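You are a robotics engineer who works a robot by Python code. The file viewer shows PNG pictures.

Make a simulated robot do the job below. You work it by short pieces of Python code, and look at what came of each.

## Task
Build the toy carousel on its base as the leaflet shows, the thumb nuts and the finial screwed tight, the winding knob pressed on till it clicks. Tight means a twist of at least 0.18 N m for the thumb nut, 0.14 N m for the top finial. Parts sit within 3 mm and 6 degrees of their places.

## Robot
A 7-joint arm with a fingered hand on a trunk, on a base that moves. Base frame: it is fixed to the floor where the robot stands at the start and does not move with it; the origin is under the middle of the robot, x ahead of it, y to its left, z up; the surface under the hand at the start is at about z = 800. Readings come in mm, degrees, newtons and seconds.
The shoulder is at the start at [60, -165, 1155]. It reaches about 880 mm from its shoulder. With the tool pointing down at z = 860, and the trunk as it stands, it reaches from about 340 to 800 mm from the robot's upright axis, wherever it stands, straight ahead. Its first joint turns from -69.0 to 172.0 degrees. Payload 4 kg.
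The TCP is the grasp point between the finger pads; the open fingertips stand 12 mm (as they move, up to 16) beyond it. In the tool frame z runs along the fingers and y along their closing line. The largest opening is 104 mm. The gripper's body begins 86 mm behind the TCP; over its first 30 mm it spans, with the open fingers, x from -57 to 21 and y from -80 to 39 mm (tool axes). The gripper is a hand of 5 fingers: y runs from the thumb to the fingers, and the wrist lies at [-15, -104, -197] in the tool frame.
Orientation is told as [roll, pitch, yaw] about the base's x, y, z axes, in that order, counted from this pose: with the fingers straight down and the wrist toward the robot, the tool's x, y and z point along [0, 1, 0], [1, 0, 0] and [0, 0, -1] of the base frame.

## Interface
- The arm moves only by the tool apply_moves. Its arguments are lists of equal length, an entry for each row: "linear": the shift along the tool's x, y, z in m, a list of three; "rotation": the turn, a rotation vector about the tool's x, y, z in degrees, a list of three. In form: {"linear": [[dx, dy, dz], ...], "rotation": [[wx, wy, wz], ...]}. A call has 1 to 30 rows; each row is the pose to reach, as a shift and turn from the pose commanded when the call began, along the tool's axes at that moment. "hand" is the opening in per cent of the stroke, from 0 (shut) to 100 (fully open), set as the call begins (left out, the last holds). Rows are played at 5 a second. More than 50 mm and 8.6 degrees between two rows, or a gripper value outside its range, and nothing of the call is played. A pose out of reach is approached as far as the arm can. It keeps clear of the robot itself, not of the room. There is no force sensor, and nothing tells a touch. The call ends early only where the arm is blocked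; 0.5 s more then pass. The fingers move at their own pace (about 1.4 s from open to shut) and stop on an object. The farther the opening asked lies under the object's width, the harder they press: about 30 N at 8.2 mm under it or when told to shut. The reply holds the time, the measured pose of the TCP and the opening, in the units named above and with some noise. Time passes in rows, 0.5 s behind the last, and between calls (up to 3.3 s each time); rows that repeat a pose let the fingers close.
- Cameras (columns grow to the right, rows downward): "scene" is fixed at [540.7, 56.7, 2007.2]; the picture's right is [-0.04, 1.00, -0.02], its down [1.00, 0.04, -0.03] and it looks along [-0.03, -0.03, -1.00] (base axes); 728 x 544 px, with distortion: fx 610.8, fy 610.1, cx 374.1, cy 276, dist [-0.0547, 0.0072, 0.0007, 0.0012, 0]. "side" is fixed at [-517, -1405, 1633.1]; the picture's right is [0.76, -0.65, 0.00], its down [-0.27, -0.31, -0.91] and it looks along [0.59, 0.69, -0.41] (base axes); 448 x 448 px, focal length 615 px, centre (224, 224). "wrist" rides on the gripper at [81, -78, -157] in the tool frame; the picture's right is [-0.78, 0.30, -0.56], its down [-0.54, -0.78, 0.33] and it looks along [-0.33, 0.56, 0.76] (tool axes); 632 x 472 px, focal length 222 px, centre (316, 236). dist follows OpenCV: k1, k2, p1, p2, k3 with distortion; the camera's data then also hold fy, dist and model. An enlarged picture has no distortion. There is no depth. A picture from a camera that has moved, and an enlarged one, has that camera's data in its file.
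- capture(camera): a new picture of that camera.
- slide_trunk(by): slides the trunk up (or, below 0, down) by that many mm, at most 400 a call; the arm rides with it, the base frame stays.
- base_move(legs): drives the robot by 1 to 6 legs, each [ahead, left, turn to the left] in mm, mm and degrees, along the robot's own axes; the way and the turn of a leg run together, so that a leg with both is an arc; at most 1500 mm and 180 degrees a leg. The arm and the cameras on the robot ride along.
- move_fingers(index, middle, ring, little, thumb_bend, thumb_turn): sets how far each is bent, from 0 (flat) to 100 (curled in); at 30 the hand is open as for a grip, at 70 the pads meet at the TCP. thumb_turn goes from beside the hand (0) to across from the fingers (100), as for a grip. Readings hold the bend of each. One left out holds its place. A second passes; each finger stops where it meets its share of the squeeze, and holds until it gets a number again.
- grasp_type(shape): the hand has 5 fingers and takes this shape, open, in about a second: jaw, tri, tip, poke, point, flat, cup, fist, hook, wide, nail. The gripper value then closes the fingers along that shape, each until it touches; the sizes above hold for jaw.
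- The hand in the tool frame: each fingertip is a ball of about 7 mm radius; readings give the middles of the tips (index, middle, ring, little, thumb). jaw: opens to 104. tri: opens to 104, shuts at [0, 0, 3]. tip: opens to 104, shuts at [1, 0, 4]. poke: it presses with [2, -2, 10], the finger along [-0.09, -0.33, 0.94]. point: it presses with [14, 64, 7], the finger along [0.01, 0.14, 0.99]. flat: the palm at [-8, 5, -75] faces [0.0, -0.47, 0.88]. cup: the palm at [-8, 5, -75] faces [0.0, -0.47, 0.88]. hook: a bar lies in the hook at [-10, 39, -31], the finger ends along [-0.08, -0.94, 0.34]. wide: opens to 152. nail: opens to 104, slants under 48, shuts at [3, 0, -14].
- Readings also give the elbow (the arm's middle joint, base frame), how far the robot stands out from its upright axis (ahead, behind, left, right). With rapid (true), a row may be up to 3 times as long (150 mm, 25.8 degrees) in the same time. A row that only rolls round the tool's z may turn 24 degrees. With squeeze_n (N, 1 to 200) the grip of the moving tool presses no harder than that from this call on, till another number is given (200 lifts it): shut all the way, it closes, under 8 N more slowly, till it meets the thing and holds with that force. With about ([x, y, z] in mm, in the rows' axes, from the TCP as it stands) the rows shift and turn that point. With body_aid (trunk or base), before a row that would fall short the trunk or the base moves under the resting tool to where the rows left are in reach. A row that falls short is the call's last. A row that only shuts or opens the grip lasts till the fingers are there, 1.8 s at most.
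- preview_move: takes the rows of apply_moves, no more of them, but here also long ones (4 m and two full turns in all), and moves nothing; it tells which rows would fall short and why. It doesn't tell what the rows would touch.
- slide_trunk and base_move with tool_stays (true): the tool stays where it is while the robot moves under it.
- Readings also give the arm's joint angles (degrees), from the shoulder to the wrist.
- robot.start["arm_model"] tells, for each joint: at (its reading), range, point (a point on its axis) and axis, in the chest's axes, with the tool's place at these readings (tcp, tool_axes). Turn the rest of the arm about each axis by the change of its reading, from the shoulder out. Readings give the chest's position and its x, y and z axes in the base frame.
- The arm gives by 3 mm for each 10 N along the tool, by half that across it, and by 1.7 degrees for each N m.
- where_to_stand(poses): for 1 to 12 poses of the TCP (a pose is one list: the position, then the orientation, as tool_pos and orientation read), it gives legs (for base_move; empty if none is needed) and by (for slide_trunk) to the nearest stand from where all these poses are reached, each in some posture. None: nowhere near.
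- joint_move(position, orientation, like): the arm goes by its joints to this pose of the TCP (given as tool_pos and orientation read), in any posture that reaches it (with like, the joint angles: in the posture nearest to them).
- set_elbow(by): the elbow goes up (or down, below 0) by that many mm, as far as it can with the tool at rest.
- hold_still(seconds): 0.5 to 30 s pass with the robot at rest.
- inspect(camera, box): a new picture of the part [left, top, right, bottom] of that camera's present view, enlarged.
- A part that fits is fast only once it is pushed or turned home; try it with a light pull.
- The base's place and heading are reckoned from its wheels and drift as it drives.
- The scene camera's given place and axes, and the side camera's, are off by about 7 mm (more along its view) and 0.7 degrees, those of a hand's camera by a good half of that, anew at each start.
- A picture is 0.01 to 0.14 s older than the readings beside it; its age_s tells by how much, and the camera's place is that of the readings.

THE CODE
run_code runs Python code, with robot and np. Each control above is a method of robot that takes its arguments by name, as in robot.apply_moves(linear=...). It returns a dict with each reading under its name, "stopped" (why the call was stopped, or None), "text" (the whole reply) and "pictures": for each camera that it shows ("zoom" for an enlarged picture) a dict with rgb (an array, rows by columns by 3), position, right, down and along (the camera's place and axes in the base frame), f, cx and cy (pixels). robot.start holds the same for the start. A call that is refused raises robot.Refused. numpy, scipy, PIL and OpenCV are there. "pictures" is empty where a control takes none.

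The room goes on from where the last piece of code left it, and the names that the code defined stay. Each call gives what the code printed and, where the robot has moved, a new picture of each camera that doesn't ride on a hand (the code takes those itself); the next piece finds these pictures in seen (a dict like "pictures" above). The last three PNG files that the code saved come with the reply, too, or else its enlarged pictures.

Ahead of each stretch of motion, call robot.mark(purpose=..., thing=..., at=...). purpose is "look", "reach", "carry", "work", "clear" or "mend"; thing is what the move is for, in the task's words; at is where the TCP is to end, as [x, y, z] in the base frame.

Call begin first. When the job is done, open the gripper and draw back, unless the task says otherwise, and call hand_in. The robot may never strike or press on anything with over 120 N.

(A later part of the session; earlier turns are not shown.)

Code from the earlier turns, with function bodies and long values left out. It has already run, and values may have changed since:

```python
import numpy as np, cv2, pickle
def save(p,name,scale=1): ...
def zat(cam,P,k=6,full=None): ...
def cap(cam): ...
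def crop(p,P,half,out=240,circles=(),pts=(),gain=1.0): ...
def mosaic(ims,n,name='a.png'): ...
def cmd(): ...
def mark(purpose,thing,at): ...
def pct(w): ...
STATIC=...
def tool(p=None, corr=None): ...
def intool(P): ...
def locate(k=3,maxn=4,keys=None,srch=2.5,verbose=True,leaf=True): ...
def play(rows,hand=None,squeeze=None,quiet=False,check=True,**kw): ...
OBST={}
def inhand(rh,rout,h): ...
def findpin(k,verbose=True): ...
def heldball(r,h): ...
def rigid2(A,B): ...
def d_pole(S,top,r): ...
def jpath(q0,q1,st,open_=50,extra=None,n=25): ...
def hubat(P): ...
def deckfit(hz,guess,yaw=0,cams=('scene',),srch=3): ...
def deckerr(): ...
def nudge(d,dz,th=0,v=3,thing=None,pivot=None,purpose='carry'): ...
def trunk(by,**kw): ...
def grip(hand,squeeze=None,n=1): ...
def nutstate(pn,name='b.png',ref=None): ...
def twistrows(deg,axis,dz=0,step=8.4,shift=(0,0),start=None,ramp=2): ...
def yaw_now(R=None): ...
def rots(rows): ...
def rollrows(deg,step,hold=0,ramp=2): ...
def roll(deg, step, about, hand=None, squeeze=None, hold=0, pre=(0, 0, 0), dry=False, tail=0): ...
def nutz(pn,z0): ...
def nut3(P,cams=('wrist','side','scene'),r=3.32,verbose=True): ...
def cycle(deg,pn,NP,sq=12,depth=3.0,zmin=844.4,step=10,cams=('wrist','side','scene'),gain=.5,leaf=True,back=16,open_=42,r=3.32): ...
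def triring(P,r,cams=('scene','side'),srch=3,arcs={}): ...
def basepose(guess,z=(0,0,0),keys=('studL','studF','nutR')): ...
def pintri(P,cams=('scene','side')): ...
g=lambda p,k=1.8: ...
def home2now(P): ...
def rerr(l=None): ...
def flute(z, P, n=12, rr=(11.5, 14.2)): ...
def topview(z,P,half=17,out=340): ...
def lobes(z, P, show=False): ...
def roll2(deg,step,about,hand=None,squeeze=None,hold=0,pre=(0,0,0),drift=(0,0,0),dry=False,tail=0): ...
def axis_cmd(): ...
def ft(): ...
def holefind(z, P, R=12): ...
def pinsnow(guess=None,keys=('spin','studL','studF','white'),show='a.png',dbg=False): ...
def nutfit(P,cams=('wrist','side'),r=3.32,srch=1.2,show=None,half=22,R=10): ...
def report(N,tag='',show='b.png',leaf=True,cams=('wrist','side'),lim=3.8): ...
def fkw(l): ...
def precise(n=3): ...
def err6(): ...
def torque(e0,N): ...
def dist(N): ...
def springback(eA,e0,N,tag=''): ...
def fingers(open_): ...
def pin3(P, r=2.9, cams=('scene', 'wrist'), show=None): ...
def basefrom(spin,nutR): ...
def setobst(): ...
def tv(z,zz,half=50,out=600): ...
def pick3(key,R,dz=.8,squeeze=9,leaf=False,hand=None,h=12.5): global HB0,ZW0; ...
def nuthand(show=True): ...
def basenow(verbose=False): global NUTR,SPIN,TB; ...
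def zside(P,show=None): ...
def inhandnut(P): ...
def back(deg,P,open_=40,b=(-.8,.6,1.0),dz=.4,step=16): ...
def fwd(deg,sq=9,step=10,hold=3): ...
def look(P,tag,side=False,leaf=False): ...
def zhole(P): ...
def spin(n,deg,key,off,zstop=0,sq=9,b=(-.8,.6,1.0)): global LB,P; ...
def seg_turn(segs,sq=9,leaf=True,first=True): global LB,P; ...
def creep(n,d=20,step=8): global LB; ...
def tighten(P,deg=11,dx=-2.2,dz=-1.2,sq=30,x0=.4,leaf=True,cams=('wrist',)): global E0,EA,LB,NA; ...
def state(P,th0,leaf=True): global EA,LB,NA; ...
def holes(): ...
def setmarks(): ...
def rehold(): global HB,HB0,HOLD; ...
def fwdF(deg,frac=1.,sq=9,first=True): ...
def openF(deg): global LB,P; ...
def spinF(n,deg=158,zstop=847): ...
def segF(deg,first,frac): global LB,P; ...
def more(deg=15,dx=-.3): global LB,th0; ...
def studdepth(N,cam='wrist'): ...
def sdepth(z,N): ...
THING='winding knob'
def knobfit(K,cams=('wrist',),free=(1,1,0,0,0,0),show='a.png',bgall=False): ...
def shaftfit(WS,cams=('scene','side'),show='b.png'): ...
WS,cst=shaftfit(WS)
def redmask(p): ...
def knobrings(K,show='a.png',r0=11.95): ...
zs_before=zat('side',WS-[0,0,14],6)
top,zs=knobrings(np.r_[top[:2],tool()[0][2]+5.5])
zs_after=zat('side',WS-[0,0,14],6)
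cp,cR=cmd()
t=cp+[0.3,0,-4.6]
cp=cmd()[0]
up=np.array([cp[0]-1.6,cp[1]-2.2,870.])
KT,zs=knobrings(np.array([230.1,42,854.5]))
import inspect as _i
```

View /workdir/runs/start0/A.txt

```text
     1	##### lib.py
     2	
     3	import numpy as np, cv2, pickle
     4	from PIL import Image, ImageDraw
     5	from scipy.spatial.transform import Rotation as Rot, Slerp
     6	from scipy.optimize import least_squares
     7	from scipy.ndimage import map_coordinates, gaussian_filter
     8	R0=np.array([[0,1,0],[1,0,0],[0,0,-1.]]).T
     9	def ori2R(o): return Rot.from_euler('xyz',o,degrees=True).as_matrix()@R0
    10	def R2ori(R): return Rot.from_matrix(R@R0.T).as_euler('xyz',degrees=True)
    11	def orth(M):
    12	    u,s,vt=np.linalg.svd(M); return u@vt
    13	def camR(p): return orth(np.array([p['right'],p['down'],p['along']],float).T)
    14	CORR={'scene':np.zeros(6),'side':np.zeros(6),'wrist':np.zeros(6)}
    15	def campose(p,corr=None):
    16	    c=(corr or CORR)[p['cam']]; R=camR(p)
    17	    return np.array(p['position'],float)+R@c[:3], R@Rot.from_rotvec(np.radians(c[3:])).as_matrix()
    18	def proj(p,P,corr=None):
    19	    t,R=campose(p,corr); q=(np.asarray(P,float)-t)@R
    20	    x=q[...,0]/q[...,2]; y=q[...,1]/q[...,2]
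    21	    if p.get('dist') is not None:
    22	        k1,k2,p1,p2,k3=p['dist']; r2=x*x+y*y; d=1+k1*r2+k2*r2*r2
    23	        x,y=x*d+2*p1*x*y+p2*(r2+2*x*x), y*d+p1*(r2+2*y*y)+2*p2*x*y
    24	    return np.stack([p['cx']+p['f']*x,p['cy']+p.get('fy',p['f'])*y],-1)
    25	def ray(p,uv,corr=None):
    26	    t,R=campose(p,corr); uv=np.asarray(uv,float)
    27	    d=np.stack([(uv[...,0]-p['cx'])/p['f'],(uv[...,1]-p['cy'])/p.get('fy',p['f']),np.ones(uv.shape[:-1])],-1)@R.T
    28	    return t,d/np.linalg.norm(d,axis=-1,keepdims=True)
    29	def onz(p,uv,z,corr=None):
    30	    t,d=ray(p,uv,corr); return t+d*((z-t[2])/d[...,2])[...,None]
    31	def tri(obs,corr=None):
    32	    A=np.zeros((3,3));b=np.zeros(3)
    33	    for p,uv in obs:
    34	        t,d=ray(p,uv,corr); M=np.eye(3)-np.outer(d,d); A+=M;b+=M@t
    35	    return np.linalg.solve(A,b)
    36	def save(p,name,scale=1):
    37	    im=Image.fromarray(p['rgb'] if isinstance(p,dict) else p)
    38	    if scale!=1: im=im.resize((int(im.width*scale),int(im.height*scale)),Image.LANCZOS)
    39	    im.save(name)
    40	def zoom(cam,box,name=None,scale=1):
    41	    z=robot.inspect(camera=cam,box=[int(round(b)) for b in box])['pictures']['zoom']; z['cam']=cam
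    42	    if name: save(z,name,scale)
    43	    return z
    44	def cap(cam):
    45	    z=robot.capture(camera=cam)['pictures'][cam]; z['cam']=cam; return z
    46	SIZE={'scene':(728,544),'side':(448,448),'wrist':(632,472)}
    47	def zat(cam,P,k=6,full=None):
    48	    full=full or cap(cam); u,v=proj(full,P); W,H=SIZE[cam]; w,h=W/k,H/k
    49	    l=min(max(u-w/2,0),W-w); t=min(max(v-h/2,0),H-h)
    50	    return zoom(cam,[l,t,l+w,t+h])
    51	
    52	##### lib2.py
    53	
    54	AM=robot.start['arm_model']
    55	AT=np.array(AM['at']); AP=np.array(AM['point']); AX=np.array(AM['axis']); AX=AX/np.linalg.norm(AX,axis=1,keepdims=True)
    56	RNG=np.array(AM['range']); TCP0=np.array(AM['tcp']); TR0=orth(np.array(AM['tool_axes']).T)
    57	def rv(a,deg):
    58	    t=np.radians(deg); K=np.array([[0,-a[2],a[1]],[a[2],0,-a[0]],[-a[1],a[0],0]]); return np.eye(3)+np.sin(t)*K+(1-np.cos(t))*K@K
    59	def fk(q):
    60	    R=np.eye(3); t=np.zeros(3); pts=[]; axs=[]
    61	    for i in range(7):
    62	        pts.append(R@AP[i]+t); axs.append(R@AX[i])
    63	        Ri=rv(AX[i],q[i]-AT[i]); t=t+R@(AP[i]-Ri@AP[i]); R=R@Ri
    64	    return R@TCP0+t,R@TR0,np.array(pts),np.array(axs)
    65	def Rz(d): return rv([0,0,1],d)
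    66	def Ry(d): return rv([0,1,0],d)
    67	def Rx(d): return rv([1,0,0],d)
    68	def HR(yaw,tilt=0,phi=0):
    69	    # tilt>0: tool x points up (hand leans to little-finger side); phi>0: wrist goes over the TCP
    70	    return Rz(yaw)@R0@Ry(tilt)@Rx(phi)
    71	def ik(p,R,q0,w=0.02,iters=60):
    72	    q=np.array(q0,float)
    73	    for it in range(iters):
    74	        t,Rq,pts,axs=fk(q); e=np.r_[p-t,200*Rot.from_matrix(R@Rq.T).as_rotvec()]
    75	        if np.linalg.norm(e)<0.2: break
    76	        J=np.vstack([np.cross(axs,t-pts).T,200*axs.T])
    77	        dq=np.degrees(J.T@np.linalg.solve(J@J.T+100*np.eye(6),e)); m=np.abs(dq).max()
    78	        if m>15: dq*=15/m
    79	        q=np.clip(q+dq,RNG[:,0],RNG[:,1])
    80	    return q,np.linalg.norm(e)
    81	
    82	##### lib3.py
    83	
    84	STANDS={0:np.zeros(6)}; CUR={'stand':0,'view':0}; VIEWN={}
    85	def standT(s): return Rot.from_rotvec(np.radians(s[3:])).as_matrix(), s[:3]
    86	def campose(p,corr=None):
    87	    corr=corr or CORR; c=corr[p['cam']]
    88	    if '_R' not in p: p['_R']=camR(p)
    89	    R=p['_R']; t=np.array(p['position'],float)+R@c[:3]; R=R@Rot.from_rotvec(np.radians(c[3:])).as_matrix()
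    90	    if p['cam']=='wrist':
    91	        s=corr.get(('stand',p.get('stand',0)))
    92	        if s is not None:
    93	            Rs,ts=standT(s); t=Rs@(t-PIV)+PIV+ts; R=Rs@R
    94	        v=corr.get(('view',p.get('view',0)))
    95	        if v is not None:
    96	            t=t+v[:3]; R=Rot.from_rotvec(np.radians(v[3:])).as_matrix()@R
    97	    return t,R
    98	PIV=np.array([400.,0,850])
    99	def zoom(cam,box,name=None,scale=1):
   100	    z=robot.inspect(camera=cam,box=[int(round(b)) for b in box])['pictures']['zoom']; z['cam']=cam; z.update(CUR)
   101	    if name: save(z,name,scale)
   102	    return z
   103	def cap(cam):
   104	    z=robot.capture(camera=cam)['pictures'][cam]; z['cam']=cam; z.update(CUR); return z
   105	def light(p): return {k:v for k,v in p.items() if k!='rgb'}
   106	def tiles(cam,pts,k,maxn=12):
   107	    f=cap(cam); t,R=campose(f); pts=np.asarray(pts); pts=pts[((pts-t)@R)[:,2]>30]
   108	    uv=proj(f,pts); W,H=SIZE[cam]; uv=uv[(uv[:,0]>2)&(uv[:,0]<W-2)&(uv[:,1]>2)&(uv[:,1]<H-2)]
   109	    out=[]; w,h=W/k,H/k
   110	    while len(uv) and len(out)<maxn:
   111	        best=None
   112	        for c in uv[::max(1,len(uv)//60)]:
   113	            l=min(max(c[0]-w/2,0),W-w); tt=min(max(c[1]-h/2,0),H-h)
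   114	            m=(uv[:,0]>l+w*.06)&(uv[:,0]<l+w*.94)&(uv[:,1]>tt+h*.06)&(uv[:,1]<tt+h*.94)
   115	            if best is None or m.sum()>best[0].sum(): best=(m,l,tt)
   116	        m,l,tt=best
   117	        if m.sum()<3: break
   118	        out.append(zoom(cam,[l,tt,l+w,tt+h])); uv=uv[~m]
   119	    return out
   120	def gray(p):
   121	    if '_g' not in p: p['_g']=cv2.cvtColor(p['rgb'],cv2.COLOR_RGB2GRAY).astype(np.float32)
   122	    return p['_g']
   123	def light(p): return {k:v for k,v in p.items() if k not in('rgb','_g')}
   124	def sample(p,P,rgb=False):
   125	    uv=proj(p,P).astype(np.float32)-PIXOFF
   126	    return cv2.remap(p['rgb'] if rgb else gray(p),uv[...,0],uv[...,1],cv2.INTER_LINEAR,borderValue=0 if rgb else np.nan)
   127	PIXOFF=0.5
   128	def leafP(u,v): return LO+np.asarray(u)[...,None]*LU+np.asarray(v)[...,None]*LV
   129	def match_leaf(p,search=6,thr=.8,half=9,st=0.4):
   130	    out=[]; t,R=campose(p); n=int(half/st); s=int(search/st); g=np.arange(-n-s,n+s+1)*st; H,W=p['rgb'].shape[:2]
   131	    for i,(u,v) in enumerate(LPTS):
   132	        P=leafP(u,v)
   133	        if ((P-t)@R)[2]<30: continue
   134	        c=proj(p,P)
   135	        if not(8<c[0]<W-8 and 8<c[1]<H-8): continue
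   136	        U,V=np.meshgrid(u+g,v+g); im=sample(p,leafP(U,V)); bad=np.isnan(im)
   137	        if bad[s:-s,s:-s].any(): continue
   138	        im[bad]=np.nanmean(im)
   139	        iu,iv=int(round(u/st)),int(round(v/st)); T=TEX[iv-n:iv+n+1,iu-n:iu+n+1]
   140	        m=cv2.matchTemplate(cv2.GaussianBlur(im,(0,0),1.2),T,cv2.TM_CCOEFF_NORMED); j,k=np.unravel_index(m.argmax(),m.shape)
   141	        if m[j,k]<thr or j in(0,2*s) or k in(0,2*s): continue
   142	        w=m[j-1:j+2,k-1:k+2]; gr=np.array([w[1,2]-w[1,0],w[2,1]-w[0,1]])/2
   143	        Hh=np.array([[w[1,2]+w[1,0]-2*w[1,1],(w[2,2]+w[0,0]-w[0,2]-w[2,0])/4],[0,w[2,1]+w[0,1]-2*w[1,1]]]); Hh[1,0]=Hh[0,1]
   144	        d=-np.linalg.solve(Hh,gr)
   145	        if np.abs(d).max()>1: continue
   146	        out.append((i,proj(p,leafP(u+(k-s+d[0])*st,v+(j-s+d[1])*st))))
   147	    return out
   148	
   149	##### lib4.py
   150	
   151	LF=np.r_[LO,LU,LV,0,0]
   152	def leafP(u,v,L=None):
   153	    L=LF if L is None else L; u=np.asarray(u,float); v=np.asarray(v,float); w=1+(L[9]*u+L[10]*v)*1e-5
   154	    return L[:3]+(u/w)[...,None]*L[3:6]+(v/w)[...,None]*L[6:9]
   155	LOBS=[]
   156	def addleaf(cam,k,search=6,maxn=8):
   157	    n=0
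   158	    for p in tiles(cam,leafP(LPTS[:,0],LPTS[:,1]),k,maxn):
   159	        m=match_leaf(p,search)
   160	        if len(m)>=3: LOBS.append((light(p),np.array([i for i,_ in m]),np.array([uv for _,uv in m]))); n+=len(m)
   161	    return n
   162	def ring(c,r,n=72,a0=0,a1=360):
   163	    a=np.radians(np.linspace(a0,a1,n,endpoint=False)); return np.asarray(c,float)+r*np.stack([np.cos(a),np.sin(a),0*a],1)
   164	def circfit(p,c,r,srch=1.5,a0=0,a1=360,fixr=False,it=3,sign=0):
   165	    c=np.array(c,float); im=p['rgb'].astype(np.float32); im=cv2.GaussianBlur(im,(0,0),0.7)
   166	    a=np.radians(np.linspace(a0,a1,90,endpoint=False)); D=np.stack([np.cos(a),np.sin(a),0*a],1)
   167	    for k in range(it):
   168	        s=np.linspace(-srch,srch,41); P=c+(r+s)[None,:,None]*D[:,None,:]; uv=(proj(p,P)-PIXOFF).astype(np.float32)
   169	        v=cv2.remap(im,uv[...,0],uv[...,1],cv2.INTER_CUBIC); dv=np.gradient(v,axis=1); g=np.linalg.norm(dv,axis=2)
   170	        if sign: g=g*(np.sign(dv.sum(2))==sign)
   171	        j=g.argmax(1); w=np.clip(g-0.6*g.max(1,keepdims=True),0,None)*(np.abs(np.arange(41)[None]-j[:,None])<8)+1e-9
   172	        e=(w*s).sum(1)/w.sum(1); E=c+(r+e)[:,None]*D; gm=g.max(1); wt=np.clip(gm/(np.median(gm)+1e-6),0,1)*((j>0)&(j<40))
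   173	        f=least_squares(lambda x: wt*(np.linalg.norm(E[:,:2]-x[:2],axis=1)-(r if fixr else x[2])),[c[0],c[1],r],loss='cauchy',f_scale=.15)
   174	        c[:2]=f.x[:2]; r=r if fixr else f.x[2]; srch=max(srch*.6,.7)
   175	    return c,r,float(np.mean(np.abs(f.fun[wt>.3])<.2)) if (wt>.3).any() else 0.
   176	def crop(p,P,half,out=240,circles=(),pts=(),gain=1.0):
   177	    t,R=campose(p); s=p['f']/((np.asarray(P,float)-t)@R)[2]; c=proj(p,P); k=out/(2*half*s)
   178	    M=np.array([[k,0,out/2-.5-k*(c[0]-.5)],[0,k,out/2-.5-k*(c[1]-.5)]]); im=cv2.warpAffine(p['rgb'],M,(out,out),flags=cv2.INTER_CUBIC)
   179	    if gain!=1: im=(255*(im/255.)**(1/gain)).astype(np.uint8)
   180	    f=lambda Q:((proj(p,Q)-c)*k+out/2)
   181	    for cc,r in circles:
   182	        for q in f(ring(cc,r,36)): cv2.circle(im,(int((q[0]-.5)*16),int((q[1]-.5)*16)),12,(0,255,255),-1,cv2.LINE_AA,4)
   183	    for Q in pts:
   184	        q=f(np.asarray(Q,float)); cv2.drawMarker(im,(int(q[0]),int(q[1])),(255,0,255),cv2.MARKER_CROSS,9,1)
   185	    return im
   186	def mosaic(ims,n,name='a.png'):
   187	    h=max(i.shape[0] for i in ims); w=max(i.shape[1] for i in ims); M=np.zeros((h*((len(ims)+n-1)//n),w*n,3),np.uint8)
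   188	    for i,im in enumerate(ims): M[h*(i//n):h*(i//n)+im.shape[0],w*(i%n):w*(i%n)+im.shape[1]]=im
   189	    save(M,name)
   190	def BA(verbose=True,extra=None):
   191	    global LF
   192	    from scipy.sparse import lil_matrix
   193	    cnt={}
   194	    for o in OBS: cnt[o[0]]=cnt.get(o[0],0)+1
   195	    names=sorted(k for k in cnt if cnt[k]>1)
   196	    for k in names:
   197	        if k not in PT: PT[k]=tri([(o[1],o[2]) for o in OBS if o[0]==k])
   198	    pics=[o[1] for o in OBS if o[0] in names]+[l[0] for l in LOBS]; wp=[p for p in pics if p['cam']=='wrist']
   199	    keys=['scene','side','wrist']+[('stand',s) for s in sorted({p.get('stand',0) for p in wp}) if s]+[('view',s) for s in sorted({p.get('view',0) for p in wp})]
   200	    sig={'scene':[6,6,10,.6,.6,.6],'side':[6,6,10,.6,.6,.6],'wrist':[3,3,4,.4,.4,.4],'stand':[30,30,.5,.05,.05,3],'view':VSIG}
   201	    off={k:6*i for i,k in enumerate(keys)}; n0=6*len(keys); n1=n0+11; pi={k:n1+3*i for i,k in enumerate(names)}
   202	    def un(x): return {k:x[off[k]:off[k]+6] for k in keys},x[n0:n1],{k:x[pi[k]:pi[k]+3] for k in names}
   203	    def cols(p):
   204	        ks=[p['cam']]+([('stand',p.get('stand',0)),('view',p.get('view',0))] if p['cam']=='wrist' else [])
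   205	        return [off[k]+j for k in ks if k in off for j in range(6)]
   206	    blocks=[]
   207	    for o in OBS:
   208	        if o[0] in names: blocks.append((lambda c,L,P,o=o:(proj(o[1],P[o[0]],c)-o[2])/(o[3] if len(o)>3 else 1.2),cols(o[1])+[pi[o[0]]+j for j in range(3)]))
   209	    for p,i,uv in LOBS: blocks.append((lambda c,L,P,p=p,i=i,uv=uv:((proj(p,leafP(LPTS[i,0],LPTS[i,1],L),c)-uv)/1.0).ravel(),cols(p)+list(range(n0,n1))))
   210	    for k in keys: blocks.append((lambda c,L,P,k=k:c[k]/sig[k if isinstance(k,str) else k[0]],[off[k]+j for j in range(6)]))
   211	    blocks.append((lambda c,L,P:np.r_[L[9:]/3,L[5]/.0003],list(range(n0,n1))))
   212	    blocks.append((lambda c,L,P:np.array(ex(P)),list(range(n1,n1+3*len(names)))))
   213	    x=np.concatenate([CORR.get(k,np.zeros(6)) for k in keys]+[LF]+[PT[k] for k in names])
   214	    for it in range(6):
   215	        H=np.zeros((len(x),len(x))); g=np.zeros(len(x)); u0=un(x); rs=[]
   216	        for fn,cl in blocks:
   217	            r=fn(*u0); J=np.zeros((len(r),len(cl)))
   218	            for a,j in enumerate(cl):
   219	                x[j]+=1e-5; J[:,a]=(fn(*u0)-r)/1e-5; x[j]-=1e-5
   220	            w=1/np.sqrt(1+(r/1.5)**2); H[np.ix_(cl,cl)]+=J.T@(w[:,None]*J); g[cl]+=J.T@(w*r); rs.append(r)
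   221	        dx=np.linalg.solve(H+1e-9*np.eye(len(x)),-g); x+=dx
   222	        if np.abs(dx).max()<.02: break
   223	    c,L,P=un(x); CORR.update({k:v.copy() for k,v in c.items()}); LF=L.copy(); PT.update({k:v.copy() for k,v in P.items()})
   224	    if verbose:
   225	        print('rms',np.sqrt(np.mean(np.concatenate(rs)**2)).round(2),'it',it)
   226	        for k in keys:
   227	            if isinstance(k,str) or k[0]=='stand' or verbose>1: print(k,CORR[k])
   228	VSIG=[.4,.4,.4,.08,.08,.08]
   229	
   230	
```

View /workdir/runs/start0/B.txt

```text
     1	##### lib9.py
     2	
     3	def occluded(p,P,open_=None,pad=2):
     4	    t,R=campose(p); X=spheres(*meas(),S['r']['grip_width'] if open_ is None else open_); X=X[np.linalg.norm(X[:,:3]-t,axis=1)>45]
     5	    d=np.asarray(P)-t; L=np.linalg.norm(d); d=d/L; a=np.clip((X[:,:3]-t)@d,0,L); return (np.linalg.norm(X[:,:3]-t-a[:,None]*d,axis=1)-X[:,3]).min()<pad
     6	def marks(cam='wrist',keys=None,srch=1.5,qmin=.7,show=None,sig=.5):
     7	    f=cap(cam); W,H=SIZE[cam]; t,R=campose(f); zs=[]; ims=[]; out={}
     8	    for k in keys or list(STATIC):
     9	        P=PT[k]; r=STATIC[k]
    10	        if ((P-t)@R)[2]<30: continue
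    11	        uv=proj(f,P)
    12	        if not(8<uv[0]<W-8 and 8<uv[1]<H-8) or occluded(f,P): continue
    13	        if (t-P)[2]/np.linalg.norm(t-P)<.35: continue
    14	        z=None
    15	        for zz in zs:
    16	            u=proj(zz,ring(P,r+4,8))
    17	            if u.min()>2 and u[:,0].max()<W-2 and u[:,1].max()<H-2: z=zz
    18	        if z is None: z=zat(cam,P,6,f); zs.append(z)
    19	        c,rr,q=circfit(z,P,r,srch,fixr=True,it=4); ims.append(crop(z,c,r*2.2,110,circles=[(c,r)]))
    20	        out[k]=((c-P)[:2].round(1).tolist(),round(q,2))
    21	        if q>=qmin:
    22	            OBS[:]=[o for o in OBS if not(o[0]==k and o[1]['cam']==cam and o[1].get('view',0)==z['view'])]; OBS.append((k,light(z),proj(z,c),sig))
    23	    if show and ims: mosaic(ims,10,show)
    24	    return out
    25	
    26	##### lib10.py
    27	
    28	CAMT=np.array([80.8,-78.2,-157.0]); CAMR=Rot.from_rotvec(np.radians([-38.58,38.56,143.66])).as_matrix()
    29	def tool(p=None,corr=None):
    30	    # tool pose in the world from the hand camera's place and this view's correction
    31	    p=p or S['w']; c=dict(corr or CORR); c['wrist']=np.zeros(6); t,R=campose(p,c); Rt=R@CAMR.T; return t-Rt@CAMT,Rt
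    32	def ball(p,P,half=16,out=260,r=7,gain=1.3):
    33	    im=crop(p,P,half,out,gain=gain); cv2.circle(im,(out//2,out//2),int(r/half*out/2),(255,0,0),1,cv2.LINE_AA); cv2.drawMarker(im,(out//2,out//2),(255,0,0),cv2.MARKER_CROSS,8,1); return im
    34	
    35	##### lib11.py
    36	
    37	def bias():
    38	    tp,tR=tool(); cp,cR=cmd(); return tp-cp,tR@cR.T
    39	def fix(p,R,b=None):
    40	    b=b or S.get('bias') or bias(); return np.asarray(p,float)-b[0],b[1].T@R
    41	def setbias(): S['bias']=bias(); return S['bias']
    42	def W(p,R,v=46): return (*fix(p,R),v)
    43	def intool(P): tp,tR=tool(); return tR.T@(np.asarray(P)-tp)
    44	def tips(): tp,tR=tool(); return np.array(S['r']['fingertips'])@tR.T+tp
    45	
    46	##### lib12.py
    47	
    48	from scipy.optimize import minimize
    49	from scipy.ndimage import distance_transform_edt as edt
    50	def axR(a,b): return Rot.from_rotvec(np.radians([a,b,0])).as_matrix()
    51	def circ(r,n=32,ph=0): a=np.radians(ph+np.arange(n)*360/n); return np.c_[r*np.cos(a),r*np.sin(a)]
    52	def gearo(n,rr,rt,w0=.27,w1=.11):
    53	    o=[]
    54	    for i in range(n):
    55	        for da,r in((-w0,rr),(-w1,rt),(w1,rt),(w0,rr)): a=2*np.pi*(i+da)/n; o.append([r*np.cos(a),r*np.sin(a)])
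    56	    return np.array(o)
    57	def sil(p,model,T,R,box,ss=2):
    58	    x0,y0,x1,y1=box; im=np.zeros(((y1-y0)*ss,(x1-x0)*ss),np.uint8)
    59	    for o,za,zb in model:
    60	        A=((proj(p,np.c_[o,np.full(len(o),za)]@R.T+T)-[x0,y0])*ss-.5)*16; B=((proj(p,np.c_[o,np.full(len(o),zb)]@R.T+T)-[x0,y0])*ss-.5)*16
    61	        A=A.astype(np.int32); B=B.astype(np.int32); cv2.fillPoly(im,[A],255,8,4); cv2.fillPoly(im,[B],255,8,4)
    62	        for q in np.stack([A,np.roll(A,1,0),np.roll(B,1,0),B],1): cv2.fillConvexPoly(im,q,255,8,4)
    63	    return cv2.resize(im,(x1-x0,y1-y0),interpolation=cv2.INTER_AREA).astype(np.float32)/255
    64	def hsv(p): return cv2.cvtColor(cv2.GaussianBlur(p['rgb'],(0,0),.6),cv2.COLOR_RGB2HSV).astype(int).transpose(2,0,1)
    65	def handmask(p,pad=2):
    66	    t,R=campose(p); tp,tR=tool(); X=spheres(tp,tR,S['r']['grip_width']); m=np.zeros(p['rgb'].shape[:2],np.uint8)
    67	    for x in X:
    68	        d=((x[:3]-t)@R)[2]
    69	        if d>45: u=proj(p,x[:3]); cv2.circle(m,(int(u[0]),int(u[1])),int((x[3]+pad)*p['f']/d),1,-1)
    70	    return m>0
    71	def silfit(pics,masks,model,T,ab=(0,0),ph=None,free=(1,1,1,1,1,1),pri=None,rad=45,period=None):
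    72	    D=[]
    73	    for p,(fg,bg) in zip(pics,masks):
    74	        t,R=campose(p); c=proj(p,T-[0,0,rad*.3]); s=rad*p['f']/((T-t)@R)[2]; H,Wd=fg.shape
    75	        b=[int(max(c[0]-s,0)),int(max(c[1]-s,0)),int(min(c[0]+s,Wd)),int(min(c[1]+s,H))]
    76	        D.append((p,b,fg[b[1]:b[3],b[0]:b[2]].astype(np.float32),(fg|bg)[b[1]:b[3],b[0]:b[2]].astype(np.float32),rad/s))
    77	    def pose_(x): return x[:3],axR(x[3],x[4])@Rz(x[5])
    78	    def res(x,sg):
    79	        r=[]
    80	        for p,b,fg,ok,mm in D:
    81	            e=cv2.GaussianBlur((sil(p,model,*pose_(x),b)-fg)*ok,(0,0),sg/mm); r.append(e[::2,::2].ravel()*mm*2)
    82	        return np.concatenate(r+([pri(x)] if pri else []))
    83	    x=np.r_[T,ab,ph or 0.].astype(float); fr=np.where(free)[0]; st=np.array([.25,.25,.25,.6,.6,.6])
    84	    for sg in (2.,1.,.5,.35):
    85	        if period and sg in(1.,):
    86	            c=[np.sum(res(x+[0,0,0,0,0,d],.5)**2) for d in np.arange(0,period,period/8)]; x[5]+=np.argmin(c)*period/8
    87	        for it in range(4):
    88	            r=res(x,sg); J=np.stack([(res(x+np.eye(6)[j]*st[j],sg)-res(x-np.eye(6)[j]*st[j],sg))/(2*st[j]) for j in fr],1)
    89	            dx=np.linalg.solve(J.T@J+.02*np.eye(len(fr)),-J.T@r); x[fr]+=np.clip(dx,-5,5)
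    90	    ims=[]
    91	    for p,b,fg,ok,mm in D:
    92	        im=p['rgb'][b[1]:b[3],b[0]:b[2]].copy(); im[ok==0]//=2; im=cv2.resize(im,None,fx=380/im.shape[1],fy=380/im.shape[1],interpolation=cv2.INTER_CUBIC); s=cv2.resize(sil(p,model,*pose_(x),b),im.shape[1::-1])>.5
    93	        im[s^(cv2.erode(s.astype(np.uint8),np.ones((2,2)))>0)]=(255,0,255); ims.append(im)
    94	    return x,float(np.sum(res(x,.35)**2)),ims
    95	
    96	##### lib13.py
    97	
    98	def locate(k=3,maxn=4,keys=None,srch=2.5,verbose=True,leaf=True):
    99	    v=CUR['view']; LOBS[:]=[l for l in LOBS if not(l[0]['cam']=='wrist' and l[0]['view']==v)]
   100	    n=addleaf('wrist',k,maxn=maxn) if leaf else 0
   101	    def solve():
   102	        L=[l for l in LOBS if l[0]['cam']=='wrist' and l[0]['view']==v]; O=[o for o in OBS if o[1]['cam']=='wrist' and o[1].get('view')==v and o[0] in PT]
   103	        def res(x):
   104	            c=dict(CORR); c[('view',v)]=x
   105	            return np.concatenate([x/VSIG]+[(proj(p,leafP(LPTS[i,0],LPTS[i,1]),c)-uv).ravel()/.7 for p,i,uv in L]+[(proj(o[1],PT[o[0]],c)-o[2])/max(o[3],.7) for o in O])
   106	        s=least_squares(res,CORR.get(('view',v),np.zeros(6)),loss='soft_l1'); CORR[('view',v)]=s.x; return s,len(O)
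   107	    solve(); m=marks(keys=keys,srch=srch) if STATIC else {}; s,no=solve()
   108	    tp,tR=tool(); cp,cR=cmd(); c0=dict(CORR); c0[('view',v)]=np.zeros(6)
   109	    sd=np.sqrt(np.diag(np.linalg.inv(s.jac.T@s.jac)))[:3]
   110	    LOG[-1]['true']=(tp,tR)
   111	    if verbose: print('loc n',n,no,'rms %.2f'%np.sqrt(np.mean(s.fun**2)),'sd',sd.round(1),'true-cmd',(tp-cp).round(1),np.degrees(Rot.from_matrix(tR@cR.T).as_rotvec()).round(1),'true-cam',(tp-tool(corr=c0)[0]).round(1),'true-read',(tp-meas()[0]).round(1))
   112	    return m
   113	
   114	##### lib20.py
   115	
   116	def rollrows(deg,step,hold=0,ramp=2):
   117	    n=max(int(np.ceil(abs(deg)/step)),1); 
   118	    while True:
   119	        w=np.ones(n)
   120	        for i in range(min(ramp,n//2)): w[i]=w[-1-i]=(i+1)/(ramp+1)
   121	        if abs(deg)/w.sum()<=step: break
   122	        n+=1
   123	    return [0.]*hold+list(deg*np.cumsum(w)/w.sum())
   124	def roll(deg,step,about,hand=None,squeeze=None,hold=0,pre=(0,0,0),dry=False,tail=0):
   125	    # turn about the tool's z through 'about' (tool mm); deg>0 = clockwise from above; pre: world shift made in the hold rows
   126	    p0,R0_=S['cmd']; A=rollrows(deg,step,hold); A+=[A[-1]]*tail; d=cmd()[1].T@np.asarray(pre,float); ab=np.array([about[0],about[1],0.])
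   127	    lin=[(d*min(1,(i+1)/max(hold,1))/1000).round(6).tolist() for i in range(len(A))]
   128	    a=dict(linear=lin,rotation=[[0,0,round(float(x),3)] for x in A],about=ab.round(2).tolist())
   129	    t=robot.preview_move(**a)['text']
   130	    if dry: return t.split('\nfingertips')[0]
   131	    if 'every row is in reach' not in t: raise RuntimeError(t.split('\nfingertips')[0])
   132	    if hand is not None: a['hand']=float(hand)
   133	    if squeeze is not None: a['squeeze_n']=squeeze
   134	    r=robot.apply_moves(**a); S['cmd']=(p0+R0_@(ab+d-Rz(deg)@ab),R0_@Rz(deg)); took(r,quiet=not r['stopped'])
   135	    if r['stopped'] or 'out of reach' in r['text']: print(r['text']); S['cmd']=(cmd_from_preview(),S['m'][1]); raise RuntimeError('stopped')
   136	    return r
   137	def nutz(pn,z0):
   138	    P=np.r_[pn[:2],z0]; p=zat('side',P,6); c,rr,q=circfit(p,P,3.32,2.5,fixr=True,it=4); t,d=ray(p,proj(p,c)); s=((pn[:2]-t[:2])@d[:2])/(d[:2]@d[:2]); return (t+s*d)[2],q,p
   139	
   140	##### lib21.py
   141	
   142	def roll2(deg,step,about,hand=None,squeeze=None,hold=0,pre=(0,0,0),drift=(0,0,0),dry=False,tail=0):
   143	    p0,R0_=S['cmd']; A=rollrows(deg,step,hold); A+=[A[-1]]*tail; Rw=cmd()[1]; d=Rw.T@np.asarray(pre,float); e=Rw.T@np.asarray(drift,float); ab=np.array([about[0],about[1],0.])
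   144	    lin=[((d*min(1,(i+1)/max(hold,1))+e*x/deg)/1000).round(6).tolist() for i,x in enumerate(A)]
   145	    a=dict(linear=lin,rotation=[[0,0,round(float(x),3)] for x in A],about=ab.round(2).tolist())
   146	    t=robot.preview_move(**a)['text']
   147	    if dry: return len(A),t.split('\nfingertips')[0]
   148	    if 'every row is in reach' not in t: raise RuntimeError(t.split('\nfingertips')[0])
   149	    if hand is not None: a['hand']=float(hand)
   150	    if squeeze is not None: a['squeeze_n']=squeeze
   151	    r=robot.apply_moves(**a); S['cmd']=(p0+R0_@(ab+d+e-Rz(deg)@ab),R0_@Rz(deg)); took(r,quiet=not r['stopped'])
   152	    if r['stopped'] or 'out of reach' in r['text']: print(r['text']); S['cmd']=(cmd_from_preview(),S['m'][1]); raise RuntimeError('stopped')
   153	    return r
   154	AB=np.array([0,1.0,0])
   155	def axis_cmd(): p,R=cmd(); return p+R@AB
   156	def ft(): return np.array(S['r']['fingertips'])[[0,1,4]].tolist()
   157	def report(N,tag='',show='b.png',leaf=True,cams=('wrist','side')):
   158	    locate(verbose=False,leaf=leaf); Q,q,miss,zs=nutfit(N,cams=cams); lb=lobes(zs[0],Q)
   159	    print(tag,'yaw %.0f'%yaw_now(),'err',*rerr(),'nut',Q.round(2),q,miss,'in tool',intool(Q).round(1),'lobes',lb,'w',S['r']['grip_width'],ft())
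   160	    if show: mosaic([crop(z,Q-[0,0,3],24,420,circles=[(Q,3.32),(Q,13.2)],gain=1.5) for z in zs],len(zs),show)
   161	    if min(q)<.45 or miss>.5 or np.linalg.norm(Q-N)>4.5: raise RuntimeError('doubtful measurement')
   162	    return Q,lb
   163	
   164	##### lib22.py
   165	
   166	def nutfit(P,cams=('wrist','side'),r=3.32,srch=1.2,show=None,half=22,R=10):
   167	    zs=[zat(c,P,6 if c!='wrist' else 5) for c in cams]; c0,sc=holefind(zs[0],np.array(P,float),R)
   168	    F=[circfit(z,c0,r,srch if i==0 else 2.2,fixr=True,it=4) for i,z in enumerate(zs)]
   169	    if len(cams)>1 and min(f[2] for f in F)>.6:
   170	        Q=tri([(z,proj(z,f[0])) for z,f in zip(zs,F)]); F=[circfit(z,Q,r,1.0,fixr=True,it=3) for z in zs]; Q=tri([(z,proj(z,f[0])) for z,f in zip(zs,F)])
   171	        miss=max(np.linalg.norm(f[0]-Q) for f in F)
   172	    else: Q=F[0][0]; miss=-1
   173	    if show: mosaic([crop(z,Q-[0,0,3],half,480,circles=[(Q,r),(Q,13.2)],gain=1.5) for z in zs],len(zs),show)
   174	    return Q,[round(f[2],2) for f in F],round(miss,2),zs
   175	def report(N,tag='',show='b.png',leaf=True,cams=('wrist','side'),lim=3.8):
   176	    locate(verbose=False,leaf=leaf); Q,q,miss,zs=nutfit(N,cams=cams); lb=lobes(zs[0],Q); it=intool(Q); S['zs']=zs
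   177	    print(tag,'yaw %.0f'%yaw_now(),'err',*rerr(),'nut',Q.round(2),q,miss,'in tool',it.round(1),'lobes',lb,'w',S['r']['grip_width'],ft())
   178	    if show: mosaic([crop(z,Q-[0,0,3],24,420,circles=[(Q,3.32),(Q,13.2)],gain=1.5) for z in zs],len(zs),show)
   179	    if q[0]<.7 or miss>.5: raise RuntimeError('doubtful measurement')
   180	    if abs(it[0])>lim: S['N']=Q; raise RuntimeError('nut off centre')
   181	    return Q,lb
   182	
   183	##### lib23.py
   184	
   185	def fingers(open_):
   186	    y=open_/2+7; f=seg([0,-y,3],[2,-y*.7-18,-30],8,11)+seg([2,-y*.7-18,-30],[5,-42,-85],11,17)
   187	    if S.get('model','tip')=='tri':
   188	        f+=seg([9,y,3.5],[10,y*.6+26,-30],8,10)+seg([10,y*.6+26,-30],[12,26,-66],10,11)+seg([-9,y,3.5],[-10,y*.6+26,-30],8,10)+seg([-10,y*.6+26,-30],[-10,26,-66],10,11)
   189	    else: f+=seg([2,y,3],[8,y*.6+26,-30],8,10)+seg([8,y*.6+26,-30],[12,26,-66],10,11)
   190	    return np.array(f)
   191	def pin3(P,r=2.9,cams=('scene','wrist'),show=None):
   192	    # top of a bare steel pin: fit the far arc of its top in each view
   193	    zs=[zat(c,P,6) for c in cams]; out=[]; ims=[]
   194	    for z in zs:
   195	        best=None
   196	        for dx in(-1.5,0,1.5):
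   197	            for dy in(-1.5,0,1.5):
   198	                c,q=pinfit(z,P+[dx,dy,0],r,2.0,srch=1.5)
   199	                if best is None or q>best[1]: best=(c,q)
   200	        out.append(best); ims.append(crop(z,P,10,200,circles=[(best[0]-[0,0,2],r)],gain=1.3))
   201	    if show: mosaic(ims,len(ims),show)
   202	    return out,ims
   203	
   204	
```

```python
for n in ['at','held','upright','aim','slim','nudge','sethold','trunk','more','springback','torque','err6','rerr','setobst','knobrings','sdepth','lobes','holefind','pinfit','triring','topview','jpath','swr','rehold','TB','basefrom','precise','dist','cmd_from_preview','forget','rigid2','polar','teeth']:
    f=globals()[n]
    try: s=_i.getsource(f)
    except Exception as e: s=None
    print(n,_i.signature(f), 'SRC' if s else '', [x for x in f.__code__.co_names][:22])
print(STATIC,OBST.keys(),THING,KT)
save(cap('scene'),'a.png',1.5); save(cap('side'),'b.png',2); save(cap('wrist'),'c.png',1.5)
```

```text
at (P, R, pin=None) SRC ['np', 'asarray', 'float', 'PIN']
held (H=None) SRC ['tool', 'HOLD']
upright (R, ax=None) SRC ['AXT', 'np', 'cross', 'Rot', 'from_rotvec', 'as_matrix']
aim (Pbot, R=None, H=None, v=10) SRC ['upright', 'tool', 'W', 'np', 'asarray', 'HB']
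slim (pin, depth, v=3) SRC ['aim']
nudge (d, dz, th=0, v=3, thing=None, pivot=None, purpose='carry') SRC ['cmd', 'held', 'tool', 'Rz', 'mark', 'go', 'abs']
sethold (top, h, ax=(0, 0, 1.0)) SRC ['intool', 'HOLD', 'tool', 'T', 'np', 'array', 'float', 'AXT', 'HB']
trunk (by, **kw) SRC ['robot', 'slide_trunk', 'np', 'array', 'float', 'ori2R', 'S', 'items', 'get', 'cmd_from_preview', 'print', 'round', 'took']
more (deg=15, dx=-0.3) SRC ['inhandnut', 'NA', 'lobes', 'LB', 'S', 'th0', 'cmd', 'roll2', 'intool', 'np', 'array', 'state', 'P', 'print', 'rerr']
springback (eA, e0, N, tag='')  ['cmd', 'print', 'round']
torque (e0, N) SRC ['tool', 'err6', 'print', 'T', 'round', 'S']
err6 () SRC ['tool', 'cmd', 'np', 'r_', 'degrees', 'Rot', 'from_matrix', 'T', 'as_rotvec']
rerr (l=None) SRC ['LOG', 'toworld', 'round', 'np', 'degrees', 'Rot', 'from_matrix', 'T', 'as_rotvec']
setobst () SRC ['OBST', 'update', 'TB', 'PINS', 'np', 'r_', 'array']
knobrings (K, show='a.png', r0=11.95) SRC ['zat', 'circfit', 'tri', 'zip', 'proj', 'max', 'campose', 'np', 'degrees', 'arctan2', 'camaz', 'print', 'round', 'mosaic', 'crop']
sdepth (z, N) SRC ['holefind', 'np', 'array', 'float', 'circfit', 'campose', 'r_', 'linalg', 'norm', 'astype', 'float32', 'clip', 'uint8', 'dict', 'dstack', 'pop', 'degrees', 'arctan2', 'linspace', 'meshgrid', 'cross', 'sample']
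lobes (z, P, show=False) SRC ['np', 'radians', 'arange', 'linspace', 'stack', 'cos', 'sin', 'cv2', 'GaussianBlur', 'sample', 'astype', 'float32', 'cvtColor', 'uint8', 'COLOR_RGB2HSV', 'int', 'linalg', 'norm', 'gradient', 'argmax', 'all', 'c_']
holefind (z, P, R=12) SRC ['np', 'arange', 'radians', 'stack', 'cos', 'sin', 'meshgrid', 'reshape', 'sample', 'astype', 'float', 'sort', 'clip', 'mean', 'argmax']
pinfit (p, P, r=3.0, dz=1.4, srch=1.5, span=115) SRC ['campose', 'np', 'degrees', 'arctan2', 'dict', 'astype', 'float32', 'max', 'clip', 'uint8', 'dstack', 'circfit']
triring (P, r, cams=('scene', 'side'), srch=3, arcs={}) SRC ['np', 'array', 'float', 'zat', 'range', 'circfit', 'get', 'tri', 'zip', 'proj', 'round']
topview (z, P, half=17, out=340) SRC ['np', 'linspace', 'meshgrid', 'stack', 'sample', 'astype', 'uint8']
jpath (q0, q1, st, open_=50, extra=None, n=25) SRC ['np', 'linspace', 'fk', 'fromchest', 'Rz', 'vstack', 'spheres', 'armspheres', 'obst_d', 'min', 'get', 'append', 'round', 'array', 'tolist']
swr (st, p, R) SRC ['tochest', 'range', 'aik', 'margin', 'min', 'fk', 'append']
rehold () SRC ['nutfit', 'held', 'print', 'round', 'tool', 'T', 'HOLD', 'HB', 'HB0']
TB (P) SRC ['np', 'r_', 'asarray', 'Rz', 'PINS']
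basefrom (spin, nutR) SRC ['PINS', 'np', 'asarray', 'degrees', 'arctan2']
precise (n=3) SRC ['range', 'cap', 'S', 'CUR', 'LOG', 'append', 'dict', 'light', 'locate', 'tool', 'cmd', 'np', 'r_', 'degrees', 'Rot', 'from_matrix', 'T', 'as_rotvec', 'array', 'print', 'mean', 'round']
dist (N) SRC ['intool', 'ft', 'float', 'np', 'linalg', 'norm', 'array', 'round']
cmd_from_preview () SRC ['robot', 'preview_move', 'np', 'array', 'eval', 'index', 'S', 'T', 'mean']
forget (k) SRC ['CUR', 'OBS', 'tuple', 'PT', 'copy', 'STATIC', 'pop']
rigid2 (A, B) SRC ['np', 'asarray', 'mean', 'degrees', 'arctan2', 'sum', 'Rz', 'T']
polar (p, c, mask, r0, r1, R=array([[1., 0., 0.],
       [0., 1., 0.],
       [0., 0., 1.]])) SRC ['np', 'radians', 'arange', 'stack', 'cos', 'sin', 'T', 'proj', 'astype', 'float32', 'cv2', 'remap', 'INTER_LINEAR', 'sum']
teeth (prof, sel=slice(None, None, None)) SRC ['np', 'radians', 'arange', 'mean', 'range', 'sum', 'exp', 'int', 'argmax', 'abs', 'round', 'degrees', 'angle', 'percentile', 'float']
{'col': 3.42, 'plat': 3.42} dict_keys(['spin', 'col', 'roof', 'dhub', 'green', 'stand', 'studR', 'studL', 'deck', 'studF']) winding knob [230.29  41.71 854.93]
at 711 s; pictures: a.png, b.png, c.png
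```

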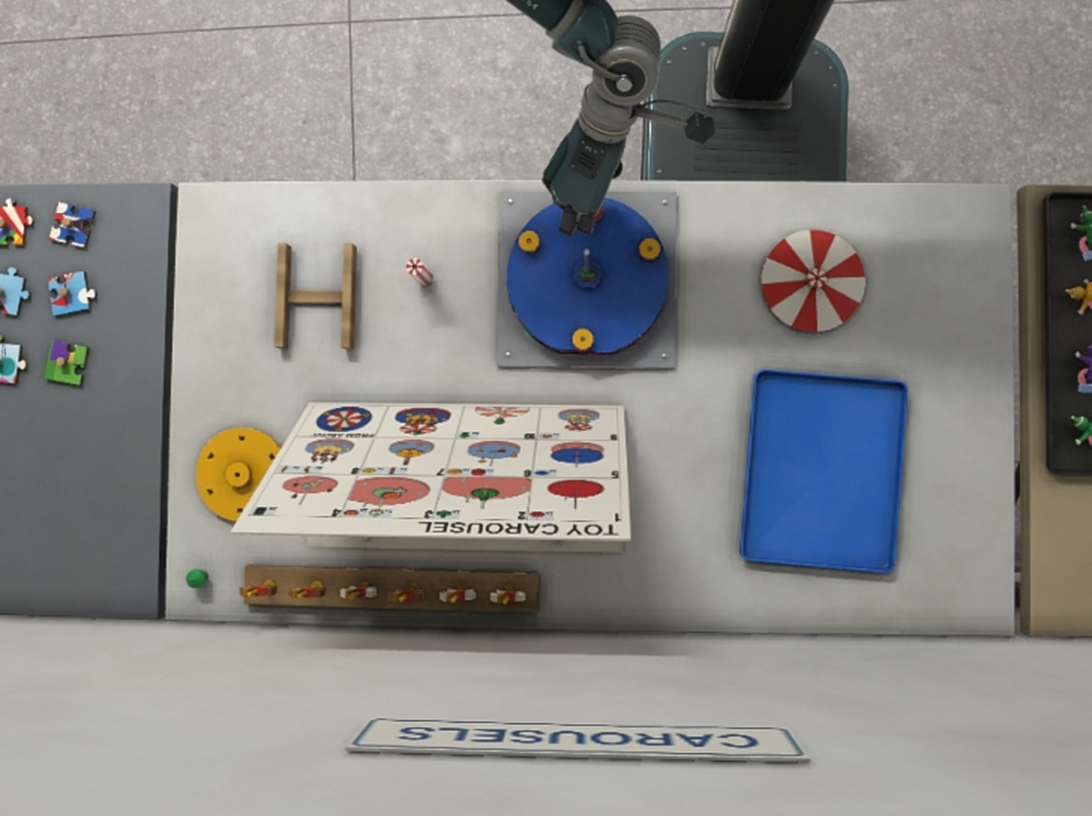

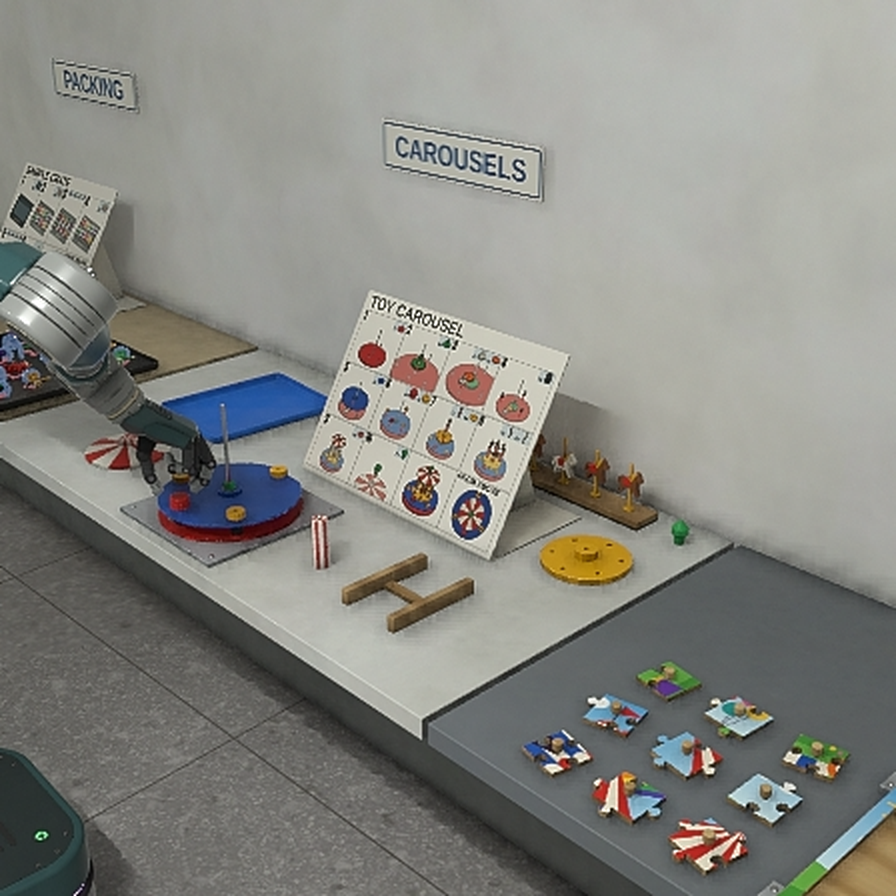

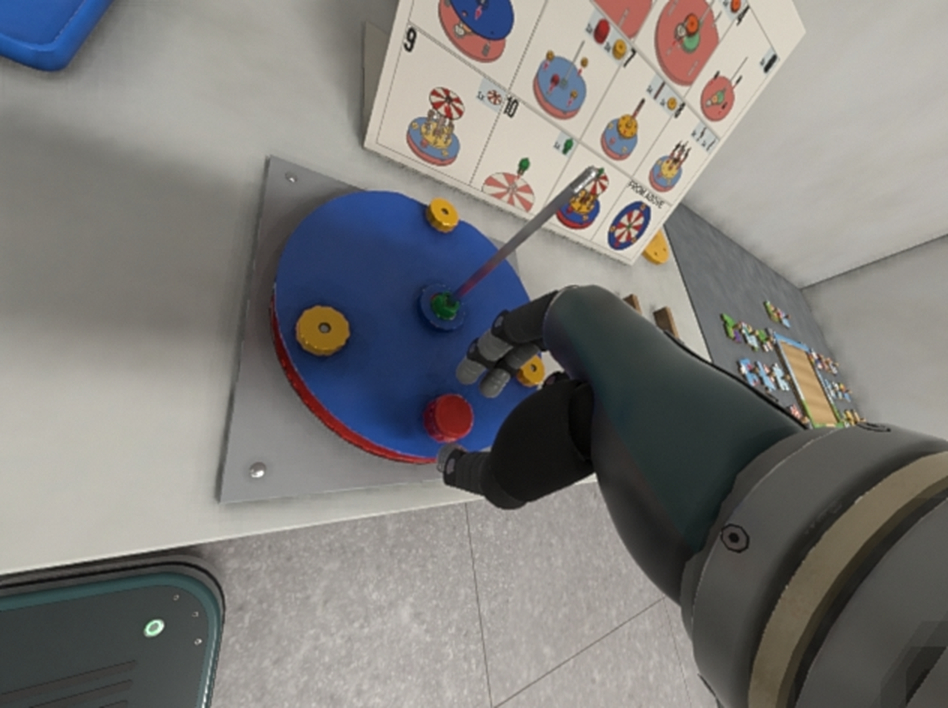

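```python
out=''
for n in ['at','held','upright','aim','slim','nudge','sethold','trunk','more','torque','err6','rerr','setobst','knobrings','lobes','holefind','pinfit','triring','topview','jpath','swr','rehold','TB','basefrom','precise','dist','cmd_from_preview','forget','rigid2','polar','teeth']:
    try: out+=_i.getsource(globals()[n])
    except Exception as e: out+='# %s none\n'%n
open('C.txt','w').write(out); print(len(out))
```

```text
8736
at 711 s; pictures: none, as the robot has not moved
```

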